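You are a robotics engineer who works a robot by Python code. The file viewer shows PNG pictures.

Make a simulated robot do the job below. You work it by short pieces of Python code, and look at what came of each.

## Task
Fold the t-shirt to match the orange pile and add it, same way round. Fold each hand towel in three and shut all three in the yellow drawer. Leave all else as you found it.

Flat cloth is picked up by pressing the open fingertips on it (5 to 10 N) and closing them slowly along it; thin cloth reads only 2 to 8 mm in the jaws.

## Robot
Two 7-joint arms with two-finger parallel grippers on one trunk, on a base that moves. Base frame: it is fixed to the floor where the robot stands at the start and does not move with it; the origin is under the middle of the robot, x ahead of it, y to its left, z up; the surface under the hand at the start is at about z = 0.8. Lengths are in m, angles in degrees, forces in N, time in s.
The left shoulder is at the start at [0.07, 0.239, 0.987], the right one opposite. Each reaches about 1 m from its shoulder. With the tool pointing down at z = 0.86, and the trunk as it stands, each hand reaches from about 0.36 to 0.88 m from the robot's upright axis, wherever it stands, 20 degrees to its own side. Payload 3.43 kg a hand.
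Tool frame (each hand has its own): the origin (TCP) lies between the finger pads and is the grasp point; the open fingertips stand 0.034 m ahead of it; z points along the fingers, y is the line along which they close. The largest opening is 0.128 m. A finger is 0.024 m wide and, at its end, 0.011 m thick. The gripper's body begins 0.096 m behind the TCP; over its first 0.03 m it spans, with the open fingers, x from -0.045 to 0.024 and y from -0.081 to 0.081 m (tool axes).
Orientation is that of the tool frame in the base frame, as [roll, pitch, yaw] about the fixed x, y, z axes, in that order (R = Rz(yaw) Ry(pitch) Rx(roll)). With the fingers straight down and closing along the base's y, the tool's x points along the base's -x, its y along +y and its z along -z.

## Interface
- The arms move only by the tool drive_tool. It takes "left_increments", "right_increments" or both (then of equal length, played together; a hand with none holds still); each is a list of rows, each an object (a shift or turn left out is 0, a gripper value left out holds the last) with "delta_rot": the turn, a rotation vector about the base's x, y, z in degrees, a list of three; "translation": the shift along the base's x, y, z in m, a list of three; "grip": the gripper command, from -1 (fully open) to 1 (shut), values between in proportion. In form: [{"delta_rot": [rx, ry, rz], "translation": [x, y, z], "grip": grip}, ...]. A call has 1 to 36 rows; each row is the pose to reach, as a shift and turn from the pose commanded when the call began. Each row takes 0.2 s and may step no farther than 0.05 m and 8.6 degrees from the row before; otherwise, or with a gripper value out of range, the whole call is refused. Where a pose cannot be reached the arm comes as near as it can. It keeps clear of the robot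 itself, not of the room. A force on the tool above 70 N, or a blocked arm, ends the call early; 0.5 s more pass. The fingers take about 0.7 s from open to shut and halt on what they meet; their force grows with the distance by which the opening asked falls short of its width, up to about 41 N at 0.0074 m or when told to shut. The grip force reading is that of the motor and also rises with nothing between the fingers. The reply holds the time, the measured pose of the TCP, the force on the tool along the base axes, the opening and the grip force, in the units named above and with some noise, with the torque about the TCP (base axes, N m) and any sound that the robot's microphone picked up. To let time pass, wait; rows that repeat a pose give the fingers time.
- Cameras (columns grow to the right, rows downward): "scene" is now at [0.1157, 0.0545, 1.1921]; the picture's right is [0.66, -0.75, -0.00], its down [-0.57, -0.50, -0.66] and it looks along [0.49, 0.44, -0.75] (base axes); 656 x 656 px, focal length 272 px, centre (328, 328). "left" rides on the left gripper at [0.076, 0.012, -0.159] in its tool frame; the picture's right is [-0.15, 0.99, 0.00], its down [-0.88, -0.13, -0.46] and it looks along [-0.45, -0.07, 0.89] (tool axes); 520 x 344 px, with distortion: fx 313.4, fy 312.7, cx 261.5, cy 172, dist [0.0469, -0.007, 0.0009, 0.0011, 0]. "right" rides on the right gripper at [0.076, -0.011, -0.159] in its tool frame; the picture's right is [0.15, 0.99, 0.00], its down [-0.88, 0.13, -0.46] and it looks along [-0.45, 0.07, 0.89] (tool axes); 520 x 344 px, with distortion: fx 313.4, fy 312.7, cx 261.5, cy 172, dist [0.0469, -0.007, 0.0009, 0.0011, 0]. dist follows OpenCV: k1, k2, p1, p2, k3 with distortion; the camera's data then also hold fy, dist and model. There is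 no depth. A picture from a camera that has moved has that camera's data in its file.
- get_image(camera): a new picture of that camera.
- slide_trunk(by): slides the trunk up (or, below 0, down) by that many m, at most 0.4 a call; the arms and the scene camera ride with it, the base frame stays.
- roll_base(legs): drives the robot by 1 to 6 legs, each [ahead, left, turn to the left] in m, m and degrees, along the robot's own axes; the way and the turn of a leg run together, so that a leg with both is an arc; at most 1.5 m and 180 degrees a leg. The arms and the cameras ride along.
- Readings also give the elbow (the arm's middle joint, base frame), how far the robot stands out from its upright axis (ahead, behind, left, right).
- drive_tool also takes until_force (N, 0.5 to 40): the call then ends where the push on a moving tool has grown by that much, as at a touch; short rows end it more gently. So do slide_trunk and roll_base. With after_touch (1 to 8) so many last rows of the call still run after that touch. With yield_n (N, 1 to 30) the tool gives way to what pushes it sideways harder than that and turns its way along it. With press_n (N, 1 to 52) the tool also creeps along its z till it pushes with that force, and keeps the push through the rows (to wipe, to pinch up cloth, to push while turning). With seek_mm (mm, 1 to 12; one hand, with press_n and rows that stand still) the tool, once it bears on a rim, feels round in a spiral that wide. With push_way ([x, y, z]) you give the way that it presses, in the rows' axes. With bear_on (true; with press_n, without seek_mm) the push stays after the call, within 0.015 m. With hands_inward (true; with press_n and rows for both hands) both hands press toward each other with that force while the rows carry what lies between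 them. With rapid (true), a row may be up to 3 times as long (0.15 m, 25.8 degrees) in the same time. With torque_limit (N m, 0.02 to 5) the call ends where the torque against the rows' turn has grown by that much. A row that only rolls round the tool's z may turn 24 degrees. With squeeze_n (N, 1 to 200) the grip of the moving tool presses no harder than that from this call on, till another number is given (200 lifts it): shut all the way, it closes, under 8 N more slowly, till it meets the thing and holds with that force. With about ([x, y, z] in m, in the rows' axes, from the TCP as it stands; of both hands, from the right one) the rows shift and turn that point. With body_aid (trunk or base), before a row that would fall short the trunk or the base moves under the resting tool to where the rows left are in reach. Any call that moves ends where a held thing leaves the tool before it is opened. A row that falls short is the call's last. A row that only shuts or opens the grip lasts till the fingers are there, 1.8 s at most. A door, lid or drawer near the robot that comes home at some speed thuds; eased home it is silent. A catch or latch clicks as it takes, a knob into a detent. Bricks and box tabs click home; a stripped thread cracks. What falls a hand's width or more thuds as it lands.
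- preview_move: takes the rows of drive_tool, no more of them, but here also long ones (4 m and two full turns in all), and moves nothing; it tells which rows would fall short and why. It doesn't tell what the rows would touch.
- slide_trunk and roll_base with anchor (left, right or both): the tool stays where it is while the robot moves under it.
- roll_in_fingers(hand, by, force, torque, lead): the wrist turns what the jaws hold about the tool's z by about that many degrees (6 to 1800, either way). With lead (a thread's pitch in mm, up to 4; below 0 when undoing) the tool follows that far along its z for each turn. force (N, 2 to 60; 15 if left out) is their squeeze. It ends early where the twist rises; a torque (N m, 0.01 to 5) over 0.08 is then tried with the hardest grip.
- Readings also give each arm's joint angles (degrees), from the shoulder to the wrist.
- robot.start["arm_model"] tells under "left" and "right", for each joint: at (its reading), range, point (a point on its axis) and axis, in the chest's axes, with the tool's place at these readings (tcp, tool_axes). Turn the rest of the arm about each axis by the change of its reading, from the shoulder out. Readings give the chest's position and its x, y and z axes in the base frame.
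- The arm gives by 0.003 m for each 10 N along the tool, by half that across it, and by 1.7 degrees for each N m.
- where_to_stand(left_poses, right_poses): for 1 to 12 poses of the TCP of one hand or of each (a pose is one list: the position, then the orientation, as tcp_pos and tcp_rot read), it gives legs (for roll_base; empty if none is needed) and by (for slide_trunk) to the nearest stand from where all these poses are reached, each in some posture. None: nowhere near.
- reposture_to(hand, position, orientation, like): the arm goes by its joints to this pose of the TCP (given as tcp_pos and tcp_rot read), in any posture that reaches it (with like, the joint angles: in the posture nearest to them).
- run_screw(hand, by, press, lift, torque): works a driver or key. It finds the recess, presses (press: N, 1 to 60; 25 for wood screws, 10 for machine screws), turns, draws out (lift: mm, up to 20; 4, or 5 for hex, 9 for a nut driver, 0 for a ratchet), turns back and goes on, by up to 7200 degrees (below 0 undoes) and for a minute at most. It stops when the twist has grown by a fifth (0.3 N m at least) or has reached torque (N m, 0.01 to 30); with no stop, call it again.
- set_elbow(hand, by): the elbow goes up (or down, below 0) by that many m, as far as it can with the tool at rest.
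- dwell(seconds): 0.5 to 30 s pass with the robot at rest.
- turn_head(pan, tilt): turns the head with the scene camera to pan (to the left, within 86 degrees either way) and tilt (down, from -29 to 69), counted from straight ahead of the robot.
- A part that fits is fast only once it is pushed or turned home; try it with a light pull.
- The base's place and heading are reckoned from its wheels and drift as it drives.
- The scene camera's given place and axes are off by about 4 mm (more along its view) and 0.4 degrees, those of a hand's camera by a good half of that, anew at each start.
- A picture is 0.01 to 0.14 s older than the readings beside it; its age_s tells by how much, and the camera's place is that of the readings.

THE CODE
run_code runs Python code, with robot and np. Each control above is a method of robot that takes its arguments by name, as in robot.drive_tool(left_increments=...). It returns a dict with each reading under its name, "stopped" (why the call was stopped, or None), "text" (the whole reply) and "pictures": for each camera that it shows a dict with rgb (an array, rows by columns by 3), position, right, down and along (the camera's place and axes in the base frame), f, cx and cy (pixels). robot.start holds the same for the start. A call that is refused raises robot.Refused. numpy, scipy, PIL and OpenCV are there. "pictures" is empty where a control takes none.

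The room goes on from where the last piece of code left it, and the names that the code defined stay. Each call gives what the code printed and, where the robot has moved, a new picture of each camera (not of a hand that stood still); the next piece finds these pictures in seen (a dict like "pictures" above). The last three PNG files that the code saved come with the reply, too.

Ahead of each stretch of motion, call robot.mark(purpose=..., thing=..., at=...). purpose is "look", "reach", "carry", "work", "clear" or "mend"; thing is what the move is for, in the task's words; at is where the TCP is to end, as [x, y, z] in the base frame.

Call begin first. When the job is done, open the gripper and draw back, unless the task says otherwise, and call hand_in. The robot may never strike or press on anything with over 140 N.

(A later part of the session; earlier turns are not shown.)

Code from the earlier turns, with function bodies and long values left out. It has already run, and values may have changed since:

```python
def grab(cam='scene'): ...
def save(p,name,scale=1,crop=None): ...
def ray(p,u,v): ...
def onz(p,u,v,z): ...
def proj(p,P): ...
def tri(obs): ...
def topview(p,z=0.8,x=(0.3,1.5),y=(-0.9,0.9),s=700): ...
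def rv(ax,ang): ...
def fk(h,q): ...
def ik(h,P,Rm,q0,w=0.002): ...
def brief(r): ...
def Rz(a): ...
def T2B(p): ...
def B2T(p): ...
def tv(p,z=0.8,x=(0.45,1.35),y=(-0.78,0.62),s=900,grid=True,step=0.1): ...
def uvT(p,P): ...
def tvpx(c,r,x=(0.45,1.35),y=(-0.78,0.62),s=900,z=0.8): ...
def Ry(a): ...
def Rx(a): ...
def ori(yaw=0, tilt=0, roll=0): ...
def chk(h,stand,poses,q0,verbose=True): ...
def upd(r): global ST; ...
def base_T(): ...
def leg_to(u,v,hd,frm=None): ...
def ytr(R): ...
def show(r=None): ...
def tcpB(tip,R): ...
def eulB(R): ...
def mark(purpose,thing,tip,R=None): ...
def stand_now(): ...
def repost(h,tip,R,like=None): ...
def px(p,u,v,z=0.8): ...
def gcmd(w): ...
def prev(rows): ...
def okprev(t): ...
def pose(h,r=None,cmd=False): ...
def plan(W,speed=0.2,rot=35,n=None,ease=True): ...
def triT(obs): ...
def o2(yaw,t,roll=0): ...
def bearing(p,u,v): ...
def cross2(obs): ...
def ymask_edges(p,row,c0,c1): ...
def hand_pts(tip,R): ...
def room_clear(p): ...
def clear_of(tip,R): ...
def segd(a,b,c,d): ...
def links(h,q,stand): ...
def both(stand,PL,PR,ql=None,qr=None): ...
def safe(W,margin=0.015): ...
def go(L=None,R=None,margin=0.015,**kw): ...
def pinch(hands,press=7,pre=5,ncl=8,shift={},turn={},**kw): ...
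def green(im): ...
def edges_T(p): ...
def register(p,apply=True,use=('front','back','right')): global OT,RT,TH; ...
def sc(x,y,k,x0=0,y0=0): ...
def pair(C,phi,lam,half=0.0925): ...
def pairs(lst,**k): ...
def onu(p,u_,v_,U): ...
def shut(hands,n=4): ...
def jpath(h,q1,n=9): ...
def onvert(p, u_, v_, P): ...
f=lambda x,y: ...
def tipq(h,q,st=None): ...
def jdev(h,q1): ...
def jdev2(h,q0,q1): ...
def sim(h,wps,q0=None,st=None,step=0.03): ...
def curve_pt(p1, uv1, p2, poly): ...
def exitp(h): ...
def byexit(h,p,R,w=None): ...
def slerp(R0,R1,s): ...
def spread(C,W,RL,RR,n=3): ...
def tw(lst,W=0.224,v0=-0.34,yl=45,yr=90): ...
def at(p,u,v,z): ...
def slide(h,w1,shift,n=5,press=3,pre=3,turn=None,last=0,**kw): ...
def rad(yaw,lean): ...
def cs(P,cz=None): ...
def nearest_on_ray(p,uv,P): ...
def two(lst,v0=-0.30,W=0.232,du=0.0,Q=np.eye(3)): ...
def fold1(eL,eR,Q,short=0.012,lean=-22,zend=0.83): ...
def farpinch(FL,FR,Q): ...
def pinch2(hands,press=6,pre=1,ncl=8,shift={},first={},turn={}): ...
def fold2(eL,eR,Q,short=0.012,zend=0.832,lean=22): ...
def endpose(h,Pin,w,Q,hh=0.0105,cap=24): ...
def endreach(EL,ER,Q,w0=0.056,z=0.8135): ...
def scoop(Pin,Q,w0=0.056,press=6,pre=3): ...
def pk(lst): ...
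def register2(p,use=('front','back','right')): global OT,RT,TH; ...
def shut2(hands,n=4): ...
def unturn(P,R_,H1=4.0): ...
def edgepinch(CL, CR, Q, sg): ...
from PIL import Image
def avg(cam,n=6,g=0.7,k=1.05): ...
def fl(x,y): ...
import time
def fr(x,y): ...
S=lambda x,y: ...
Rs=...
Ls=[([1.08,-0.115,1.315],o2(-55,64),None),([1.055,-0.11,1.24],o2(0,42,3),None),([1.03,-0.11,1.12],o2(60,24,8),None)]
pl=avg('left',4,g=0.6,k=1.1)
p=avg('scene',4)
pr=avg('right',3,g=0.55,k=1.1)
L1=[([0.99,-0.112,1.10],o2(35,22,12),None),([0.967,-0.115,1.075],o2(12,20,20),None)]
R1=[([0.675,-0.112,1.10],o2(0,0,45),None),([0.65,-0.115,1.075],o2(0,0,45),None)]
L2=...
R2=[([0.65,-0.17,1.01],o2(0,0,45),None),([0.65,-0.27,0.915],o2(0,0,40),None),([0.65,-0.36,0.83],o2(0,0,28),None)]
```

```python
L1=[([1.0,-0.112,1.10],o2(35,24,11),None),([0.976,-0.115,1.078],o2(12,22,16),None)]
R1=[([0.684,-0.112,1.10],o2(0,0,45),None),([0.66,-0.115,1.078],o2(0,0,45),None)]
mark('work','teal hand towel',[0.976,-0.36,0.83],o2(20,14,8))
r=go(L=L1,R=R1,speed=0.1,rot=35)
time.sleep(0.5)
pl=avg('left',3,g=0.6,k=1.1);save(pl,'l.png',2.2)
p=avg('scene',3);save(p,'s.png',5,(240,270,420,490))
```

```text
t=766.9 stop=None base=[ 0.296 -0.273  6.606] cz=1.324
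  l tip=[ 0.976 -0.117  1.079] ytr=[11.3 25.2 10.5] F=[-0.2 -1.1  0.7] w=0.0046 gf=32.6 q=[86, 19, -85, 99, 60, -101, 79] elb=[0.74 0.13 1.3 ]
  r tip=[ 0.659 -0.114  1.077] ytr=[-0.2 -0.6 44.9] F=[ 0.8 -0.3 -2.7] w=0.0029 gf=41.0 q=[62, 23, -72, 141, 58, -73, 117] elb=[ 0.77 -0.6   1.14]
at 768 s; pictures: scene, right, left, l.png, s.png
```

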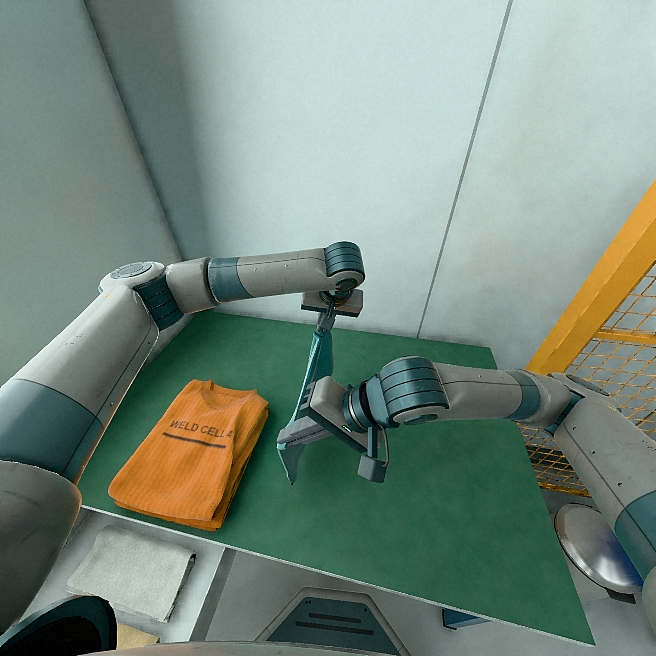

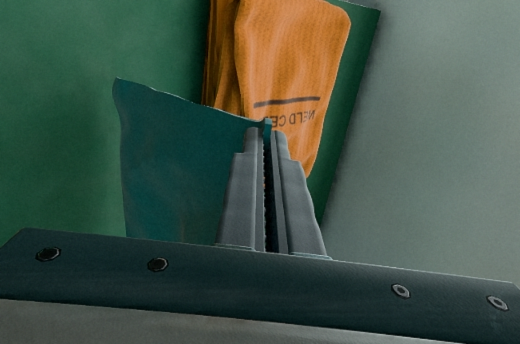

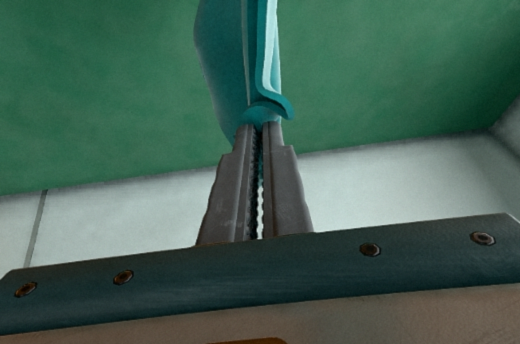

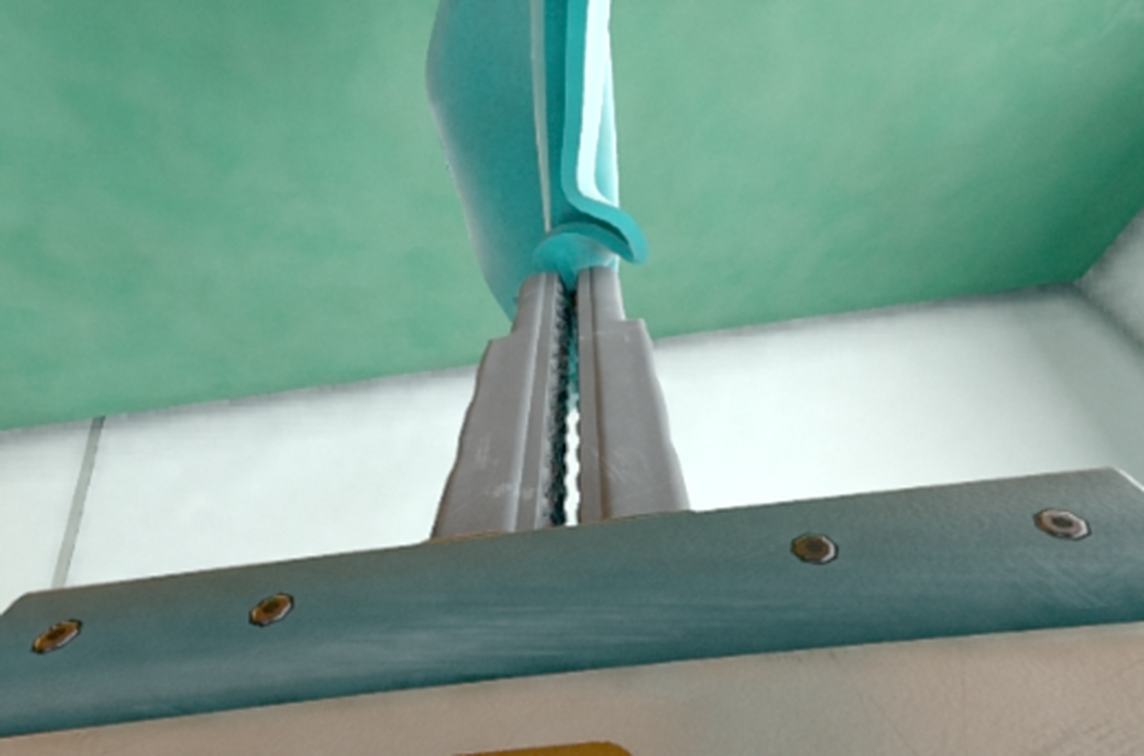

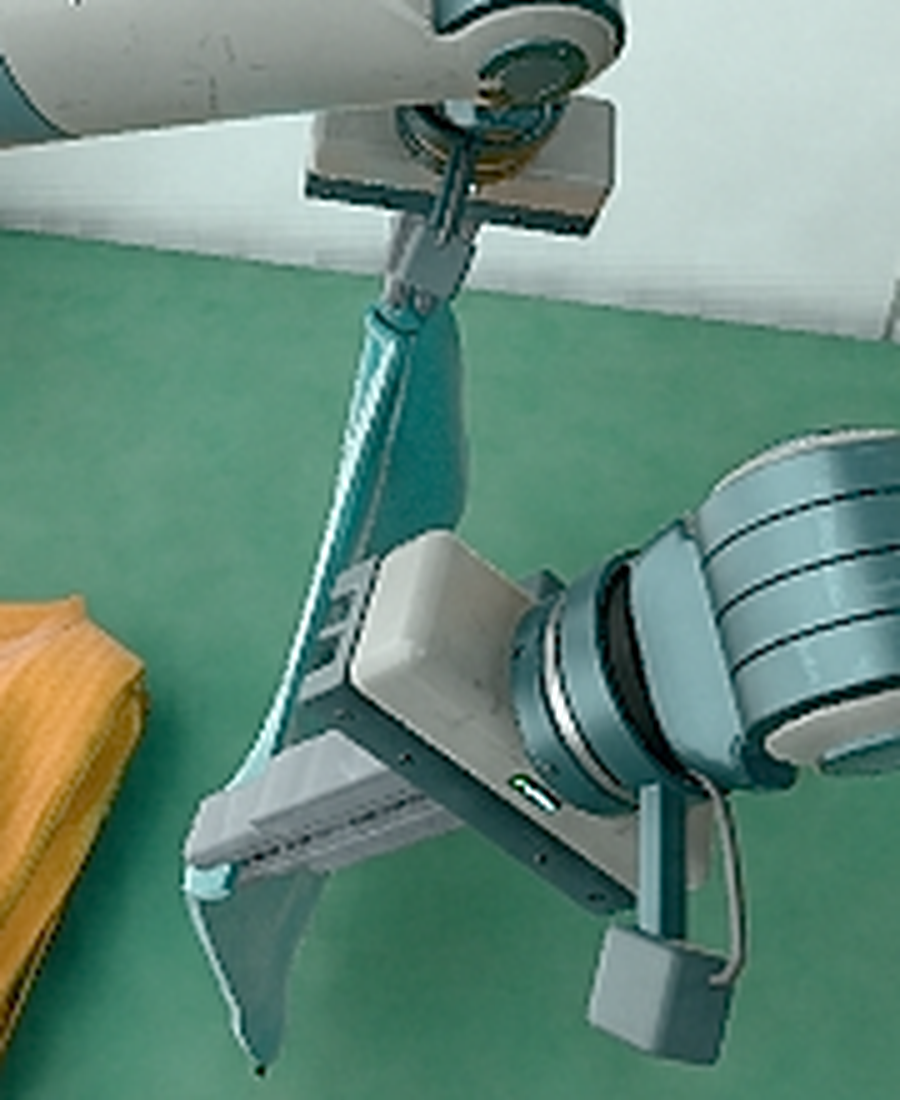

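```python
L2=[([0.976,-0.165,1.045],o2(12,22,14),None),([0.976,-0.28,0.935],o2(18,22,10),None),([0.976,-0.37,0.855],o2(28,22,7),None),([0.976,-0.405,0.83],o2(32,22,5),None)]
R2=[([0.66,-0.165,1.045],o2(0,0,45),None),([0.66,-0.28,0.935],o2(0,0,44),None),([0.66,-0.37,0.855],o2(0,0,42),None),([0.66,-0.405,0.825],o2(0,0,40),None)]
cs(L2);sim('right',R2)
rows=plan({'left':L2,'right':R2},speed=0.14);print(prev(rows))
```

```text
l [ 0.98 -0.16  1.04] [ 83  13 -86  93  58 -98  80] err 0.000 elb [0.74 0.09 1.28] max v 0.11
   l [ 0.98 -0.28  0.94] [ 74   0 -89  79  50 -90  89] err 0.000 elb [ 0.75 -0.01  1.21] max v 0.07
   l [ 0.98 -0.37  0.86] [ 66 -12 -90  61  44 -81  98] err 0.000 elb [ 0.72 -0.1   1.16] max v -0.03
   l [ 0.98 -0.4   0.83] [ 63 -17 -90  53  42 -77 100] err 0.000 elb [ 0.71 -0.14  1.15] max v -0.12
   clear [0.34 0.24 0.16 0.13]
   r [ 0.66 -0.16  1.04] [ 58  32 -73 142  57 -67 109] err 0.001 elb [ 0.74 -0.67  1.13] max v -0.63
   r [ 0.66 -0.28  0.94] [ 46  54 -80 140  55 -48  89] err 0.002 elb [ 0.63 -0.8   1.14] max v -0.70
   r [ 0.66 -0.37  0.86] [ 41  65 -87 131  61 -34  70] err 0.000 elb [ 0.57 -0.86  1.17] max v -0.82
   r [ 0.66 -0.4   0.82] [ 41  67 -89 127  64 -31  63] err 0.000 elb [ 0.56 -0.87  1.18] max v -0.86
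every row is in reach
at 768 s; pictures: scene
```

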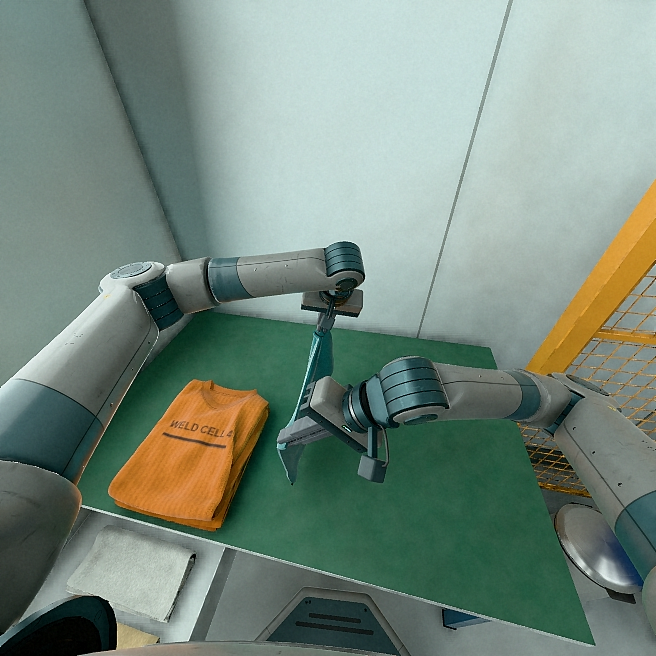

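```python
R2=[([0.66,-0.165,1.045],o2(0,0,45),None),([0.66,-0.28,0.935],o2(0,0,42),None),([0.66,-0.37,0.855],o2(0,0,35),None),([0.66,-0.405,0.825],o2(0,0,30),None)]
r=go(L=L2,R=R2,speed=0.14)
p=avg('scene',3);save(p,'s.png',4,(260,320,500,540))
Image.fromarray(tv(p,0.805,x=(0.55,1.12),y=(-0.55,-0.05),s=1500,step=0.05)).save('t.png')
```

```text
t=772.1 stop=None base=[ 0.296 -0.273  6.606] cz=1.324
  l tip=[ 0.976 -0.406  0.829] ytr=[29.5 21.7 -7.1] F=[-0.5 -0.2  1. ] w=0.0046 gf=32.5 q=[63, -16, -90, 56, 41, -78, 102] elb=[ 0.71 -0.13  1.14]
  r tip=[ 0.66  -0.406  0.825] ytr=[ 0.3  0.  30.4] F=[-0.6  0.2 -1.3] w=0.0029 gf=40.5 q=[39, 64, -84, 133, 53, -47, 76] elb=[ 0.58 -0.85  1.16]
at 772 s; pictures: scene, right, left, s.png, t.png
```

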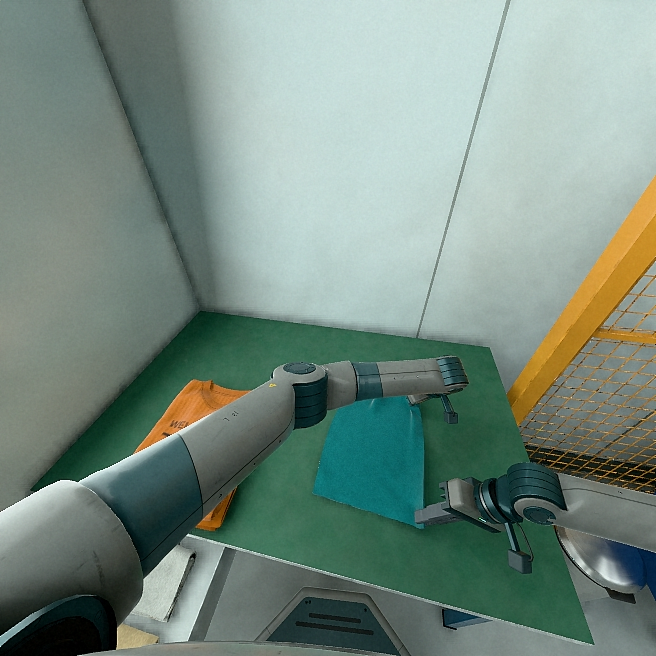

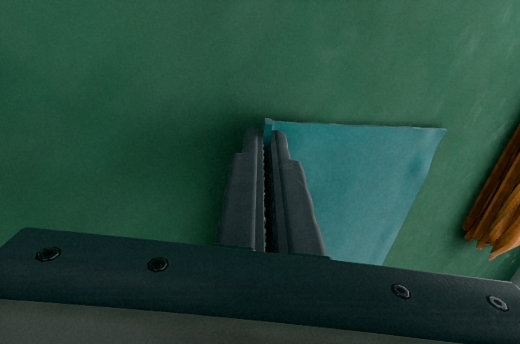

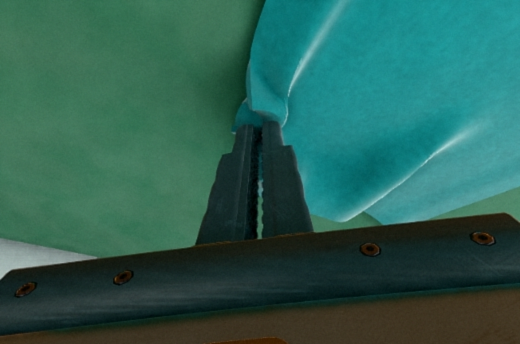

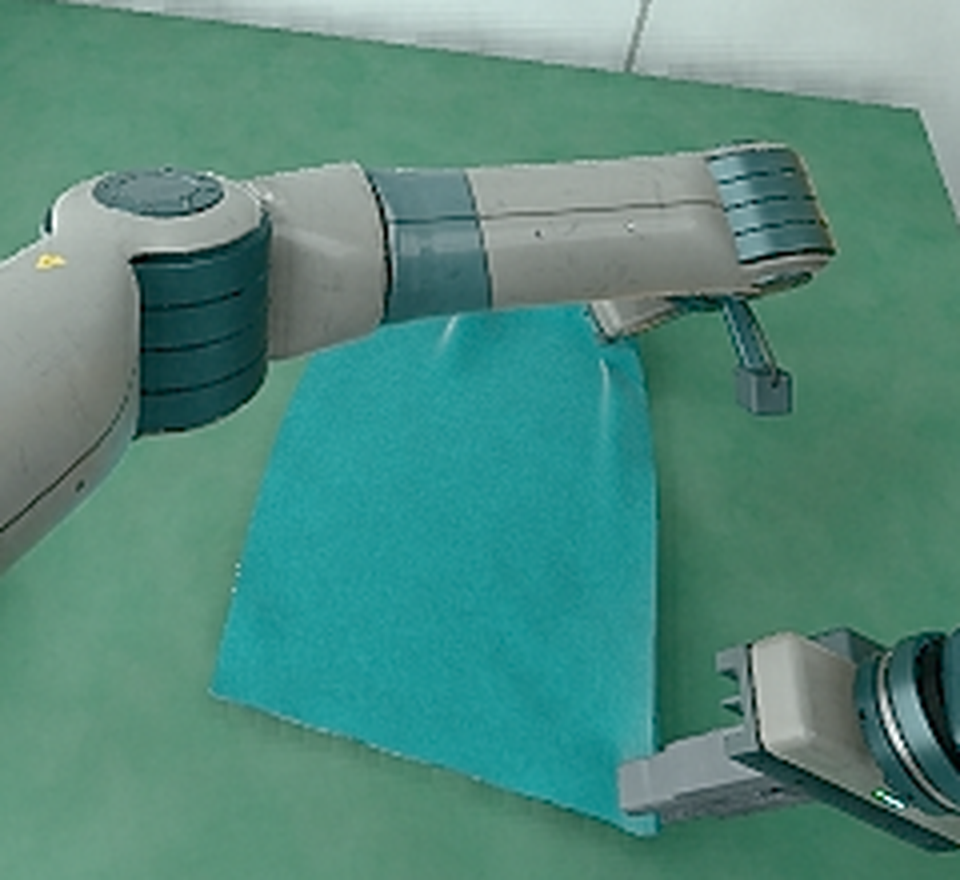

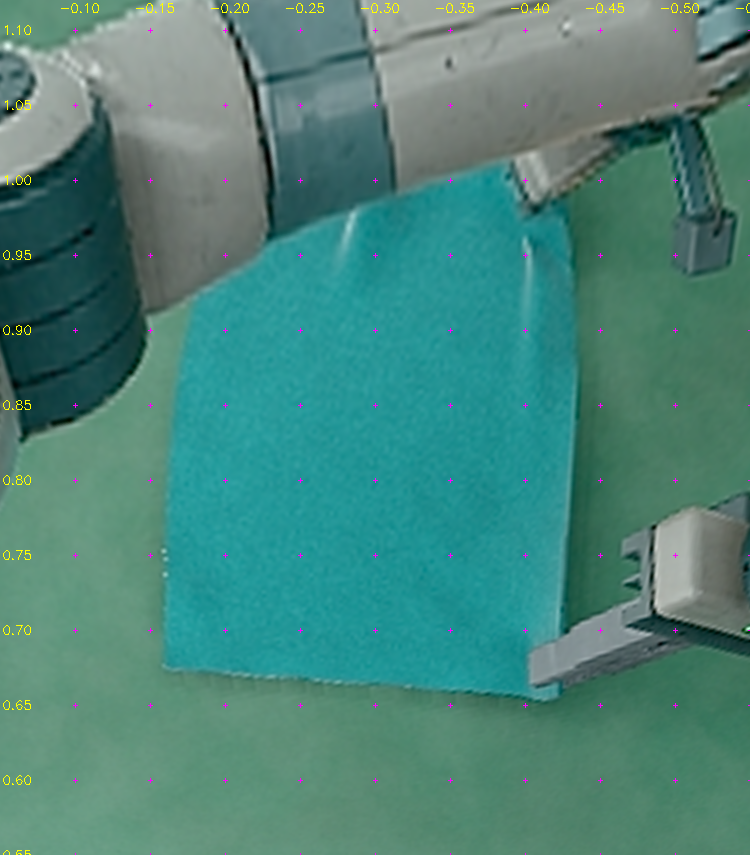

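```python
r=go(L=[([0.977,-0.442,0.823],o2(38,24,3),None)],R=[([0.66,-0.408,0.816],o2(0,0,30),None)],speed=0.06)
p=avg('scene',3);Image.fromarray(tv(p,0.805,x=(0.55,1.12),y=(-0.55,-0.05),s=1500,step=0.05)).save('t.png')
pl=avg('left',3,g=0.7,k=1.05);save(pl,'l.png',2.2)
```

```text
t=774.2 stop=None base=[ 0.296 -0.273  6.606] cz=1.324
  l tip=[ 0.977 -0.441  0.824] ytr=[ 35.   21.1 -12.1] F=[-0.1  0.2  0.5] w=0.0046 gf=32.1 q=[61, -20, -88, 50, 38, -75, 108] elb=[ 0.7  -0.16  1.14]
  r tip=[ 0.661 -0.407  0.817] ytr=[-0.2  0.  30.2] F=[-0.3  0.3 -1.5] w=0.0029 gf=41.1 q=[38, 64, -84, 132, 52, -47, 76] elb=[ 0.57 -0.85  1.16]
at 774 s; pictures: scene, right, left, t.png, l.png
```

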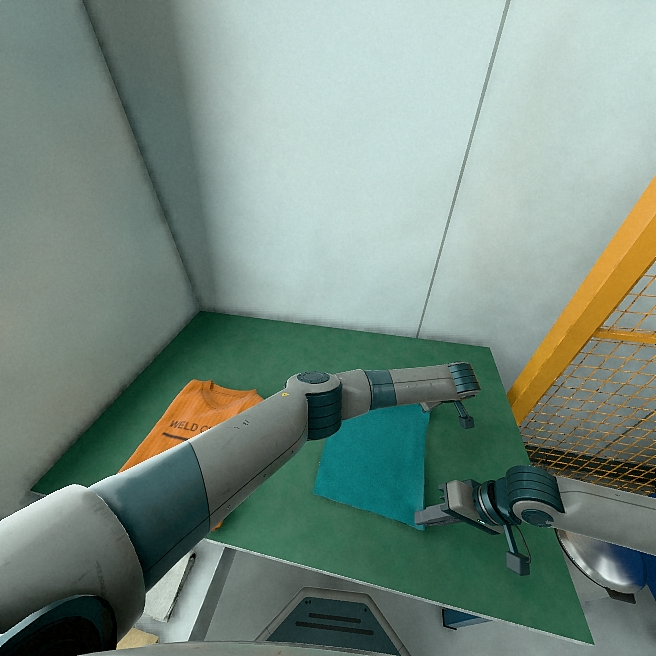

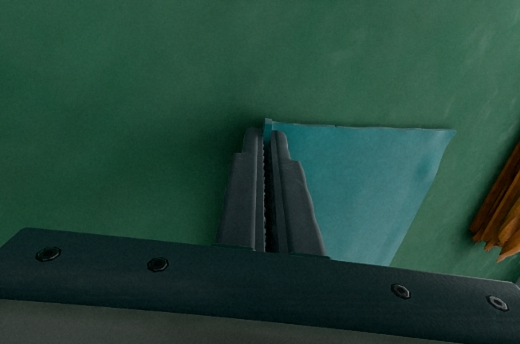

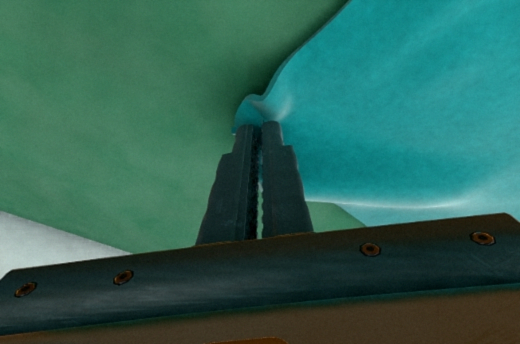

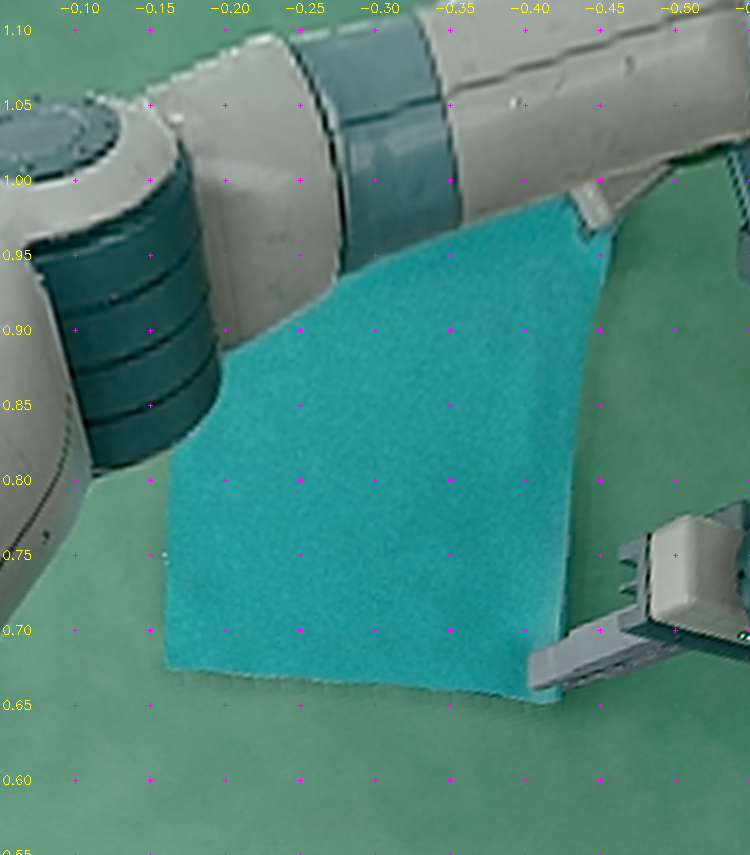

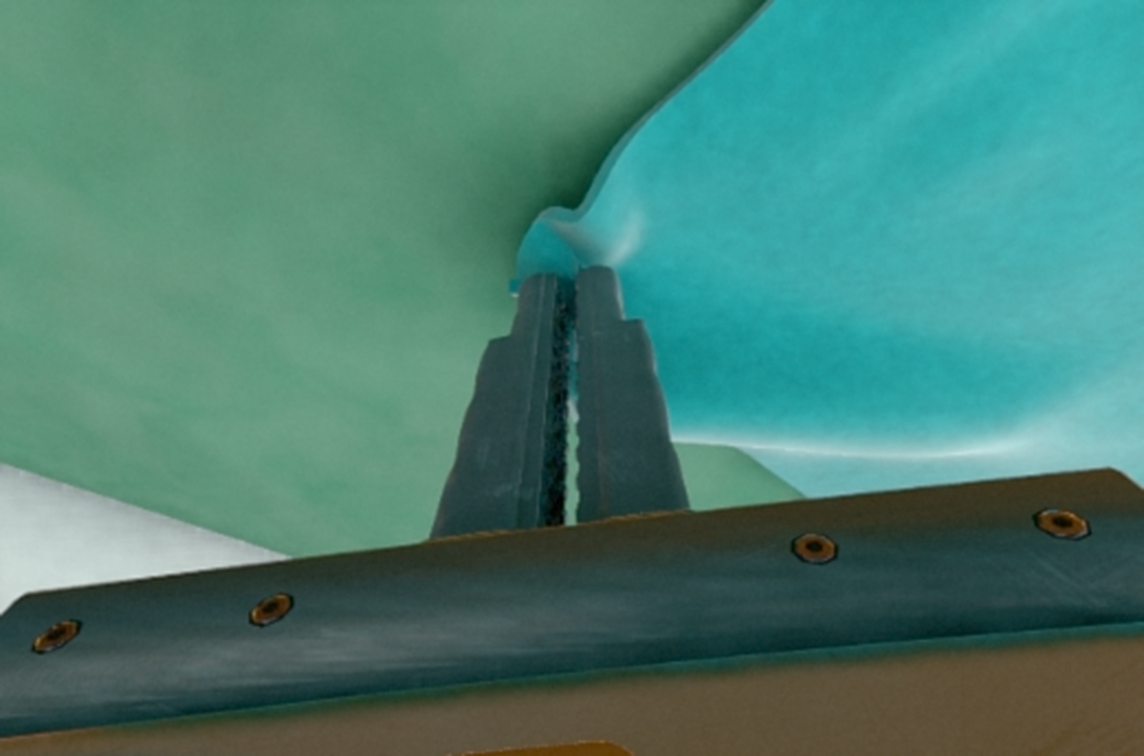

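```python
Q=Rz(np.radians(-4.5))
RL=o2(38,24,3);RR=o2(0,0,30)
tL=[0.698,-0.183,0.865];tR=[0.676,-0.412,0.865]
WL=[([0.979,-0.444,0.821],RL,0.028),([1.003,-0.466,0.822],o2(38,27,2),0.03),([0.99,-0.45,0.885],o2(25,24,0),0.035),([0.86,-0.29,0.92],o2(-35,12,0),0.045),(tL,Q@o2(-90,3),0.048)]
WR=[([0.661,-0.412,0.816],RR,0.026),([0.661,-0.447,0.819],RR,0.026),([0.662,-0.45,0.87],o2(12,0,24),0.035),([0.668,-0.43,0.885],o2(50,2,10),0.045),(tR,Q@o2(90,3),0.048)]
cs(WL);sim('right',WR)
mark('reach','teal hand towel',tL,Q@o2(-90,3))
r=go(L=WL,R=WR,speed=0.15,rot=45)
p=avg('scene',3);Image.fromarray(tv(p,0.804,x=(0.55,1.15),y=(-0.55,-0.05),s=1500,step=0.05)).save('t.png')
```

```text
l [ 0.98 -0.44  0.82] [ 62 -21 -90  47  40 -72 107] err 0.002 elb [ 0.69 -0.17  1.14] max v -0.17
   l [ 1.   -0.47  0.82] [ 61 -21 -90  46  37 -66 108] err 0.012 elb [ 0.69 -0.17  1.14] max v -0.17
   l [ 0.99 -0.45  0.88] [ 68 -19 -89  52  46 -75  95] err 0.006 elb [ 0.72 -0.16  1.18] max v -0.16
   l [ 0.86 -0.29  0.92] [ 77   7 -96  98  64 -83  52] err 0.000 elb [0.75 0.04 1.23] max v 0.04
   l [ 0.7  -0.18  0.86] [  78   21 -111  123   63  -76    8] err 0.000 elb [0.72 0.14 1.23] max v 0.14
   clear [0.12 0.11 0.18 0.23 0.18]
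   r [ 0.66 -0.41  0.82] [ 39  64 -84 130  55 -46  74] err 0.000 elb [ 0.57 -0.85  1.16] max v -0.85
   r [ 0.66 -0.45  0.82] [ 39  69 -85 130  59 -42  68] err 0.000 elb [ 0.55 -0.87  1.18] max v -0.87
   r [ 0.66 -0.45  0.87] [ 47  69 -84 138  60 -55  64] err 0.000 elb [ 0.57 -0.87  1.2 ] max v -0.87
   r [ 0.67 -0.43  0.88] [ 57  56 -90 142  55 -78  44] err 0.000 elb [ 0.65 -0.81  1.18] max v -0.81
   r [ 0.68 -0.41  0.86] [ 63  44 -99 138  54 -87  18] err 0.000 elb [ 0.71 -0.74  1.17] max v -0.74
Traceback (most recent call last):
  File "code226", line 9, in <module>
    r=go(L=WL,R=WR,speed=0.15,rot=45)
  File "code39", line 17, in go
    return _go(L=L,R=R,**kw)
  File "code14", line 12, in go
    if 'every row is in reach' not in t: raise RuntimeError(t)
                                         ^^^^^^^^^^^^^^^^^^^^^
RuntimeError: left hand would fall short: row 5, 6, 7, 8 (row 5: the arm would meet the robot's body; short by 0.011 m and 1.0 degrees; another posture of the arm reaches the last pose; with body_aid the robot looks for a place from which the rows are in reach)
at 774 s; pictures: scene
```

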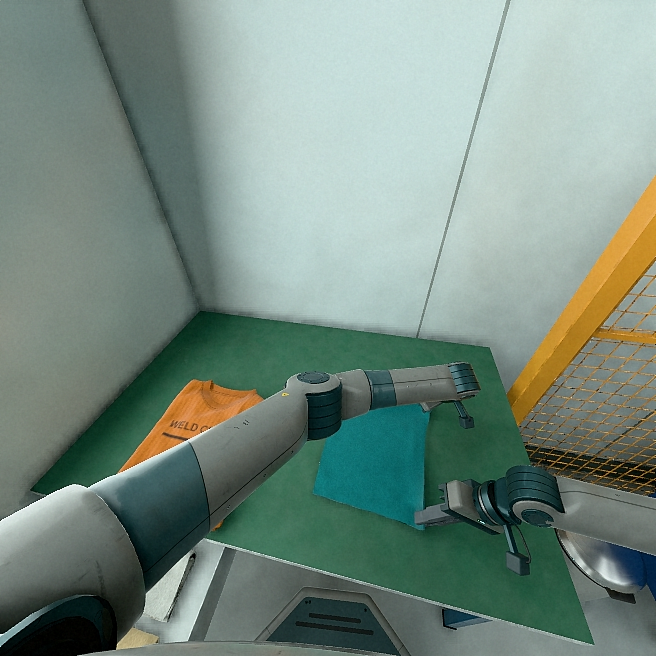

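```python
WL=[([0.979,-0.443,0.821],o2(38,25,0),0.028),([1.003,-0.463,0.822],o2(38,28,-9),0.03),([0.99,-0.44,0.885],o2(25,25,-9),0.035),([0.86,-0.29,0.92],o2(-35,12,-3),0.045),(tL,Q@o2(-90,3),0.048)]
cs(WL)
r=go(L=WL,R=WR,speed=0.15,rot=45)
p=avg('scene',3);Image.fromarray(tv(p,0.804,x=(0.55,1.15),y=(-0.55,-0.05),s=1500,step=0.05)).save('t.png')
```

```text
l [ 0.98 -0.44  0.82] [ 61 -19 -89  50  38 -71 108] err 0.000 elb [ 0.7  -0.16  1.13] max v -0.16
   l [ 1.   -0.46  0.82] [ 60 -18 -87  49  37 -61 110] err 0.000 elb [ 0.7  -0.15  1.13] max v -0.15
   l [ 0.99 -0.44  0.88] [ 66 -12 -86  63  44 -70  99] err 0.000 elb [ 0.72 -0.1   1.16] max v -0.10
   l [ 0.86 -0.29  0.92] [ 77   9 -96  99  64 -80  52] err 0.000 elb [0.74 0.05 1.23] max v 0.05
   l [ 0.7  -0.18  0.86] [  79   21 -112  123   63  -75    8] err 0.000 elb [0.72 0.14 1.24] max v 0.14
   clear [0.11 0.1  0.17 0.23 0.18]
t=780.5 stop=None base=[ 0.296 -0.273  6.606] cz=1.324
  l tip=[ 0.698 -0.182  0.866] ytr=[-94.5  -0.2   3. ] F=[ 0.3 -0.3  1.2] w=0.0481 gf=0.0 q=[78, 20, -111, 125, 63, -77, 10] elb=[0.73 0.14 1.23]
  r tip=[ 0.676 -0.412  0.865] ytr=[85.5  0.1 -3.2] F=[-0.8 -0.5 -0.1] w=0.0478 gf=0.2 q=[63, 45, -99, 140, 52, -88, 19] elb=[ 0.72 -0.74  1.17]
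at 781 s; pictures: scene, right, left, t.png
```

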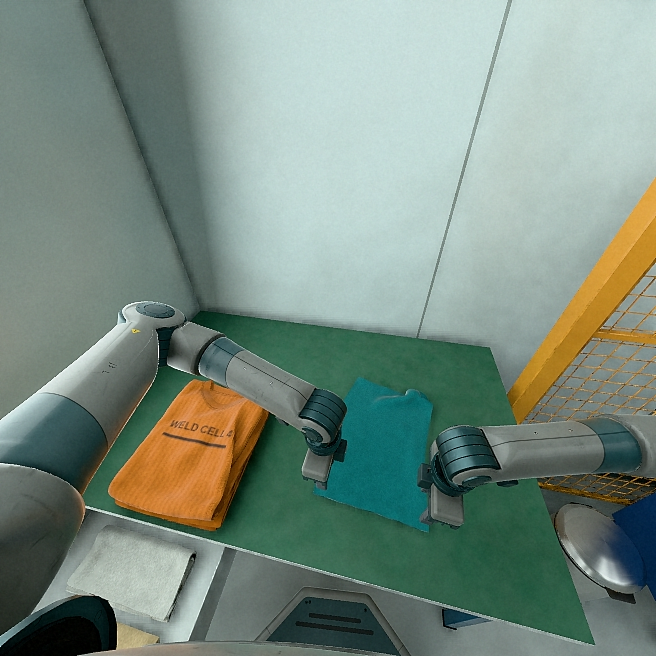

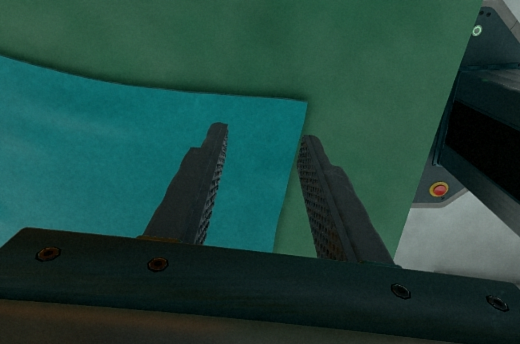

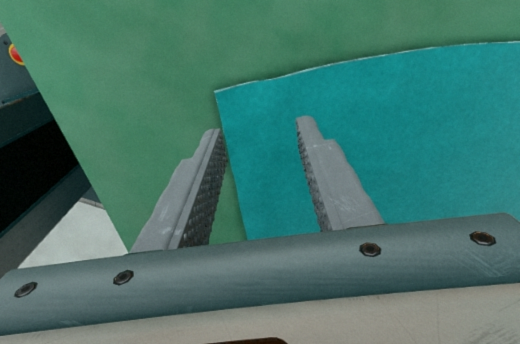

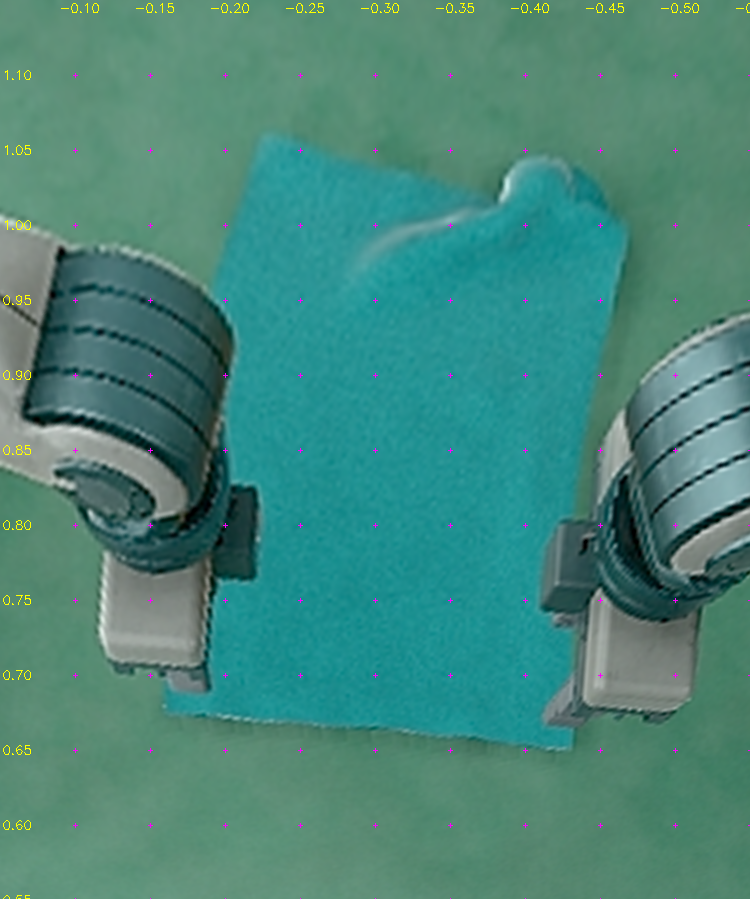

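```python
p=avg('scene',8);save(p,'s.png',11,(345,365,445,430))
pl=grab('left');pr=grab('right')
CL=px(pl,215,90,0.803)[:2];CR=px(pr,307,100,0.803)[:2];print(CL,CR)
print(px(pl,330,64,0.803),px(pl,519,42,0.803),px(pr,110,82,0.803),px(pr,0,56,0.803))
```

```text
[ 0.6701 -0.1539] [ 0.6434 -0.428 ]
[ 0.7629 -0.1557  0.803 ] [ 0.9055 -0.1749  0.803 ] [ 0.8041 -0.429   0.803 ] [ 0.8878 -0.4414  0.803 ]
at 781 s; pictures: s.png
```

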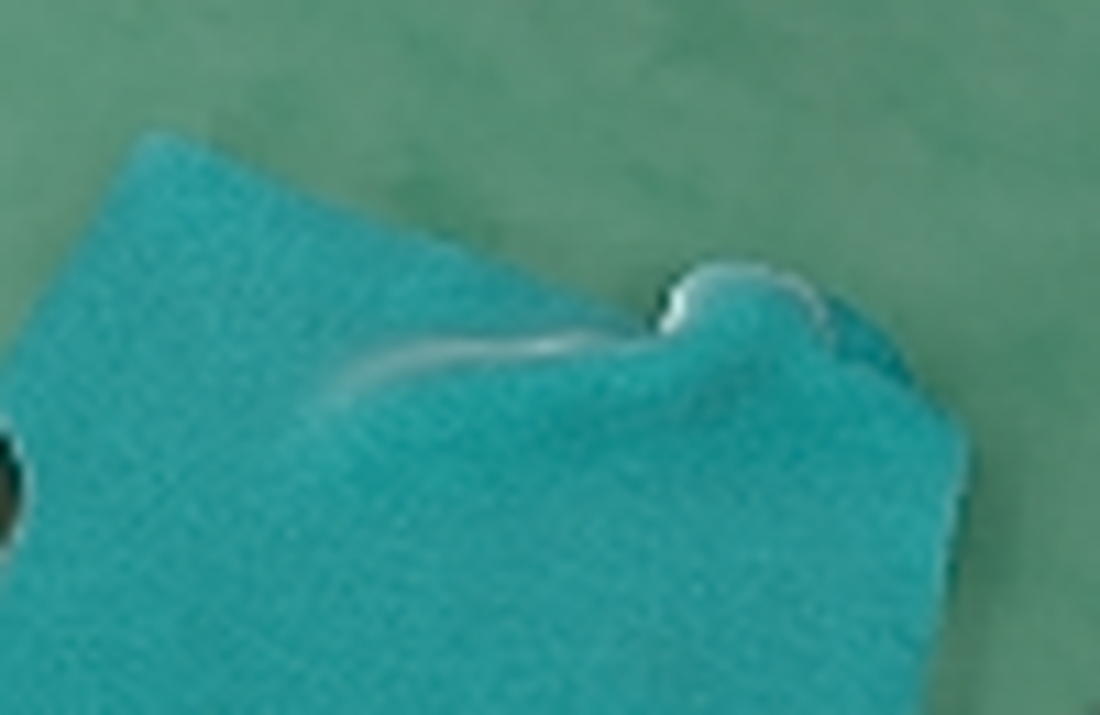

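```python
CL=np.array([0.672,-0.155]);CR=np.array([0.646,-0.429]);Q=Rz(np.radians(-4.5))
mark('reach','teal hand towel',[0.70,-0.18,0.803],Q@o2(-90,3))
r=edgepinch(CL,CR,Q,+1);print(r['stopped'])
```

```text
t=785.5 stop=None base=[ 0.296 -0.273  6.606] cz=1.324
  l tip=[ 0.703 -0.179  0.804] ytr=[-94.6   0.2   2.8] F=[-3.9 -0.4  5.7] w=0.0067 gf=15.0 q=[72, 20, -114, 118, 57, -73, 6] elb=[0.71 0.14 1.19]
  r tip=[ 0.679 -0.41   0.803] ytr=[85.5 -0.1 -3.1] F=[-5.8 -1.2  7. ] w=0.0075 gf=18.8 q=[57, 44, -102, 132, 46, -83, 16] elb=[ 0.7  -0.74  1.14]
None
at 786 s; pictures: scene, right, left
```

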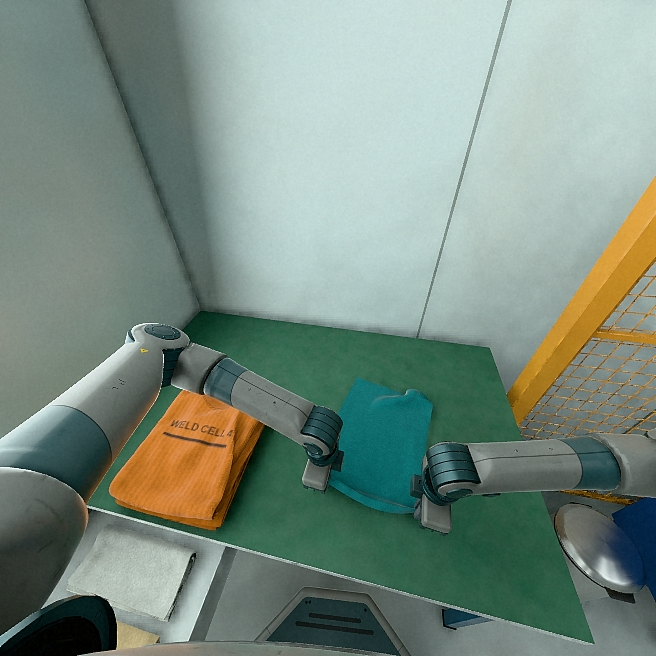

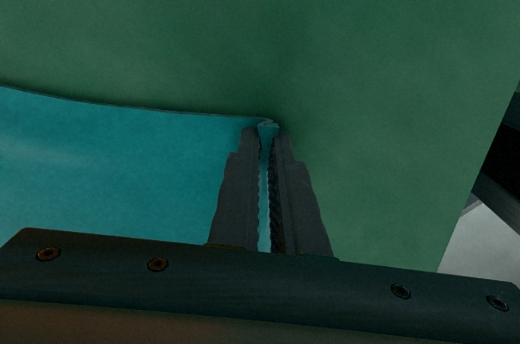

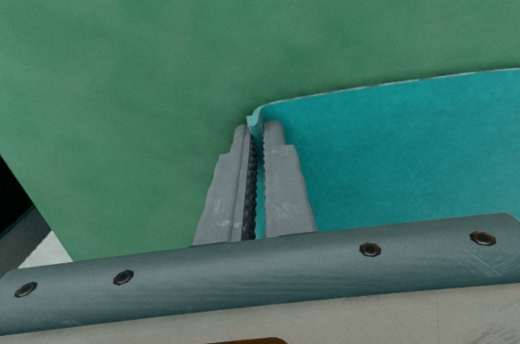

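```python
WL=[([0.70,-0.179,0.812],Q@o2(-90,2),0.0),([0.675,-0.176,0.832],Q@o2(-90,-4),None),([0.634,-0.172,0.845],Q@o2(-90,-12),None)]
WR=[([0.676,-0.41,0.812],Q@o2(90,2),0.0),([0.653,-0.408,0.832],Q@o2(90,-4),None),([0.616,-0.404,0.845],Q@o2(90,-12),None)]
mark('work','teal hand towel',WL[-1][0],WL[-1][1])
r=go(L=WL,R=WR,speed=0.07)
p=avg('scene',5);Image.fromarray(tv(p,0.804,x=(0.55,1.15),y=(-0.55,-0.05),s=1500,step=0.05)).save('t.png');save(p,'s.png',9,(335,375,455,455))
```

```text
t=788.4 stop=None base=[ 0.296 -0.273  6.606] cz=1.324
  l tip=[ 0.636 -0.172  0.845] ytr=[-94.5  -0.1 -11.6] F=[ 0.6 -0.6 -0.6] w=0.0041 gf=41.4 q=[74, 21, -111, 122, 75, -76, 3] elb=[0.72 0.15 1.2 ]
  r tip=[ 0.618 -0.405  0.845] ytr=[85.6  0.2 11.9] F=[ 0.2 -0.8 -0.4] w=0.0052 gf=25.1 q=[59, 45, -98, 136, 65, -83, 14] elb=[ 0.71 -0.74  1.15]
at 788 s; pictures: scene, right, left, t.png, s.png
```

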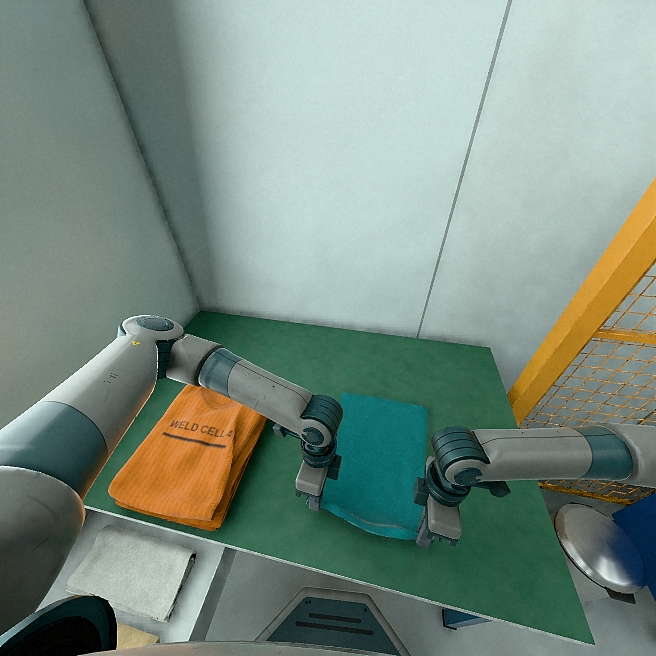

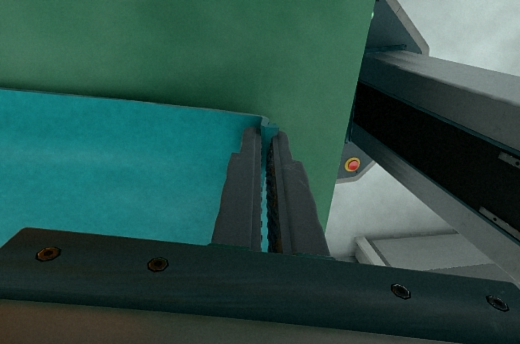

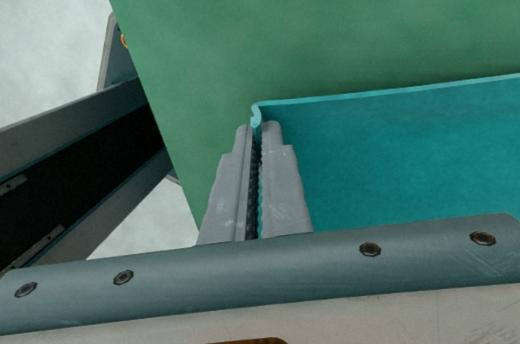

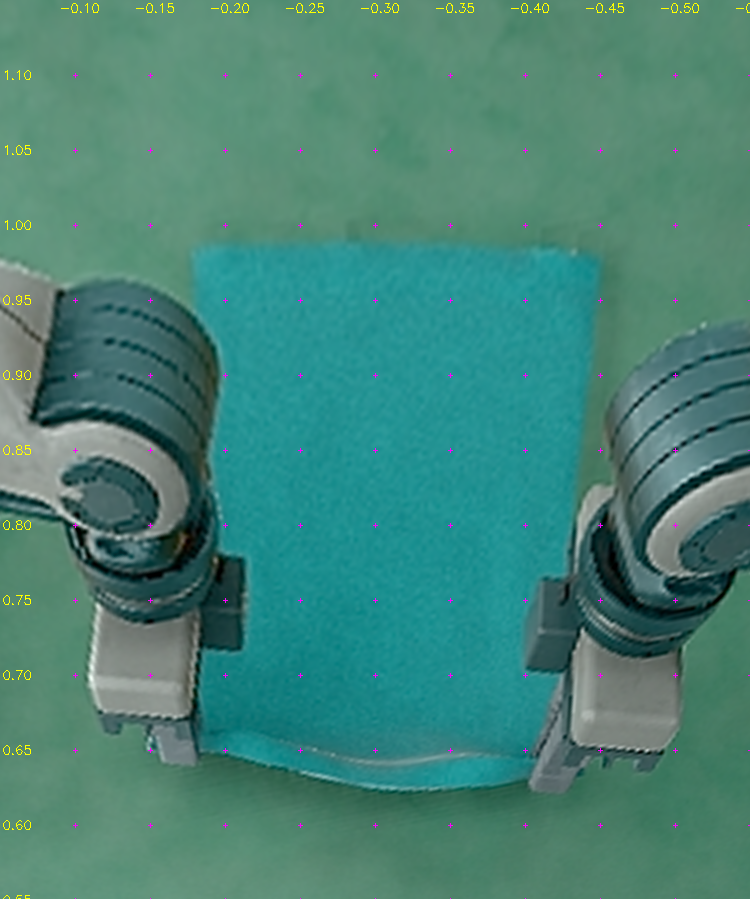

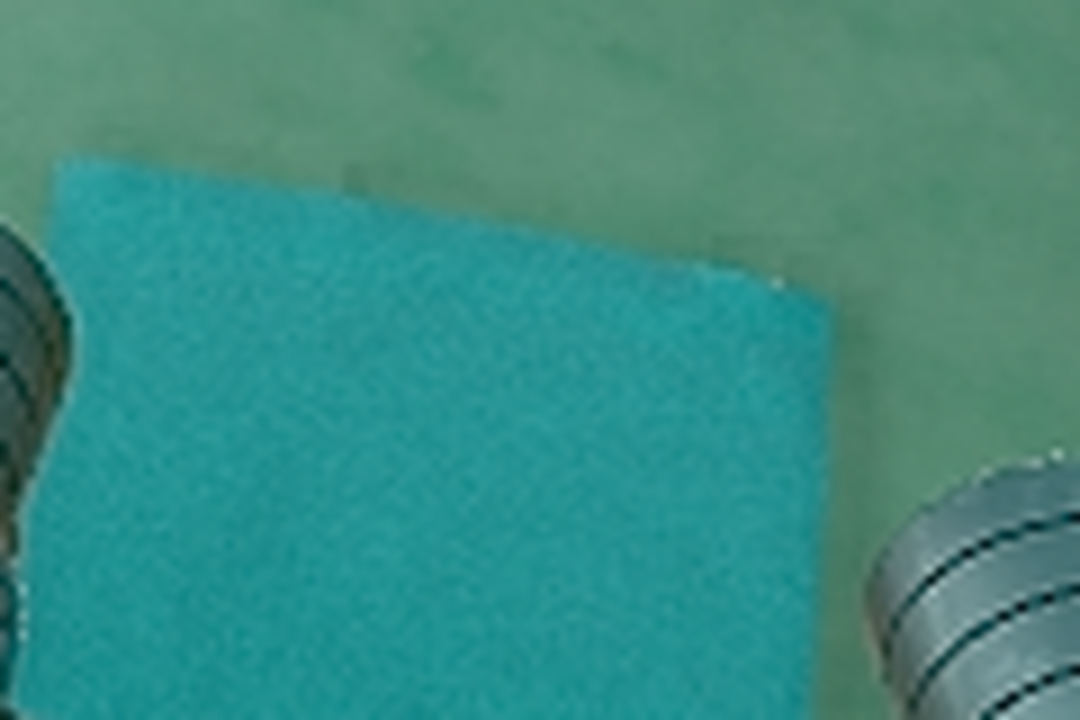

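```python
Q=Rz(np.radians(-4))
eL=np.array([0.807,-0.1865]);eR=np.array([0.800,-0.4175])
PL,PR=fold1(eL,eR,Q)
# rise a little higher, as the hands start low
for P in (PL,PR):
    P[0][0][2]=0.885;P[1][0][2]=0.872
PL=[(PL[0][0],Q@o2(-90,-4),None)]+PL[1:];PR=[(PR[0][0],Q@o2(90,-4),None)]+PR[1:]
PL=[([0.655,-0.174,0.872],Q@o2(-90,-8),None)]+PL;PR=[([0.638,-0.406,0.872],Q@o2(90,-8),None)]+PR
mark('work','teal hand towel',PL[-1][0],PL[-1][1])
r=go(L=PL,R=PR,speed=0.12)
p=avg('scene',3);Image.fromarray(tv(p,0.81,x=(0.6,1.1),y=(-0.55,-0.05),s=1600,step=0.05)).save('t.png')
```

```text
t=791.0 stop=None base=[ 0.296 -0.273  6.606] cz=1.324
  l tip=[ 0.795 -0.186  0.83 ] ytr=[-93.8   0.1 -21.9] F=[ 0.  -0.9  0.5] w=0.0041 gf=41.2 q=[74, 12, -105, 82, 96, -81, -32] elb=[0.74 0.08 1.2 ]
  r tip=[ 0.787 -0.416  0.829] ytr=[86.1 -0.  22. ] F=[-0.3 -1.7  0.4] w=0.0052 gf=25.0 q=[66, 40, -93, 99, 89, -82, -21] elb=[ 0.74 -0.71  1.18]
at 791 s; pictures: scene, right, left, t.png
```

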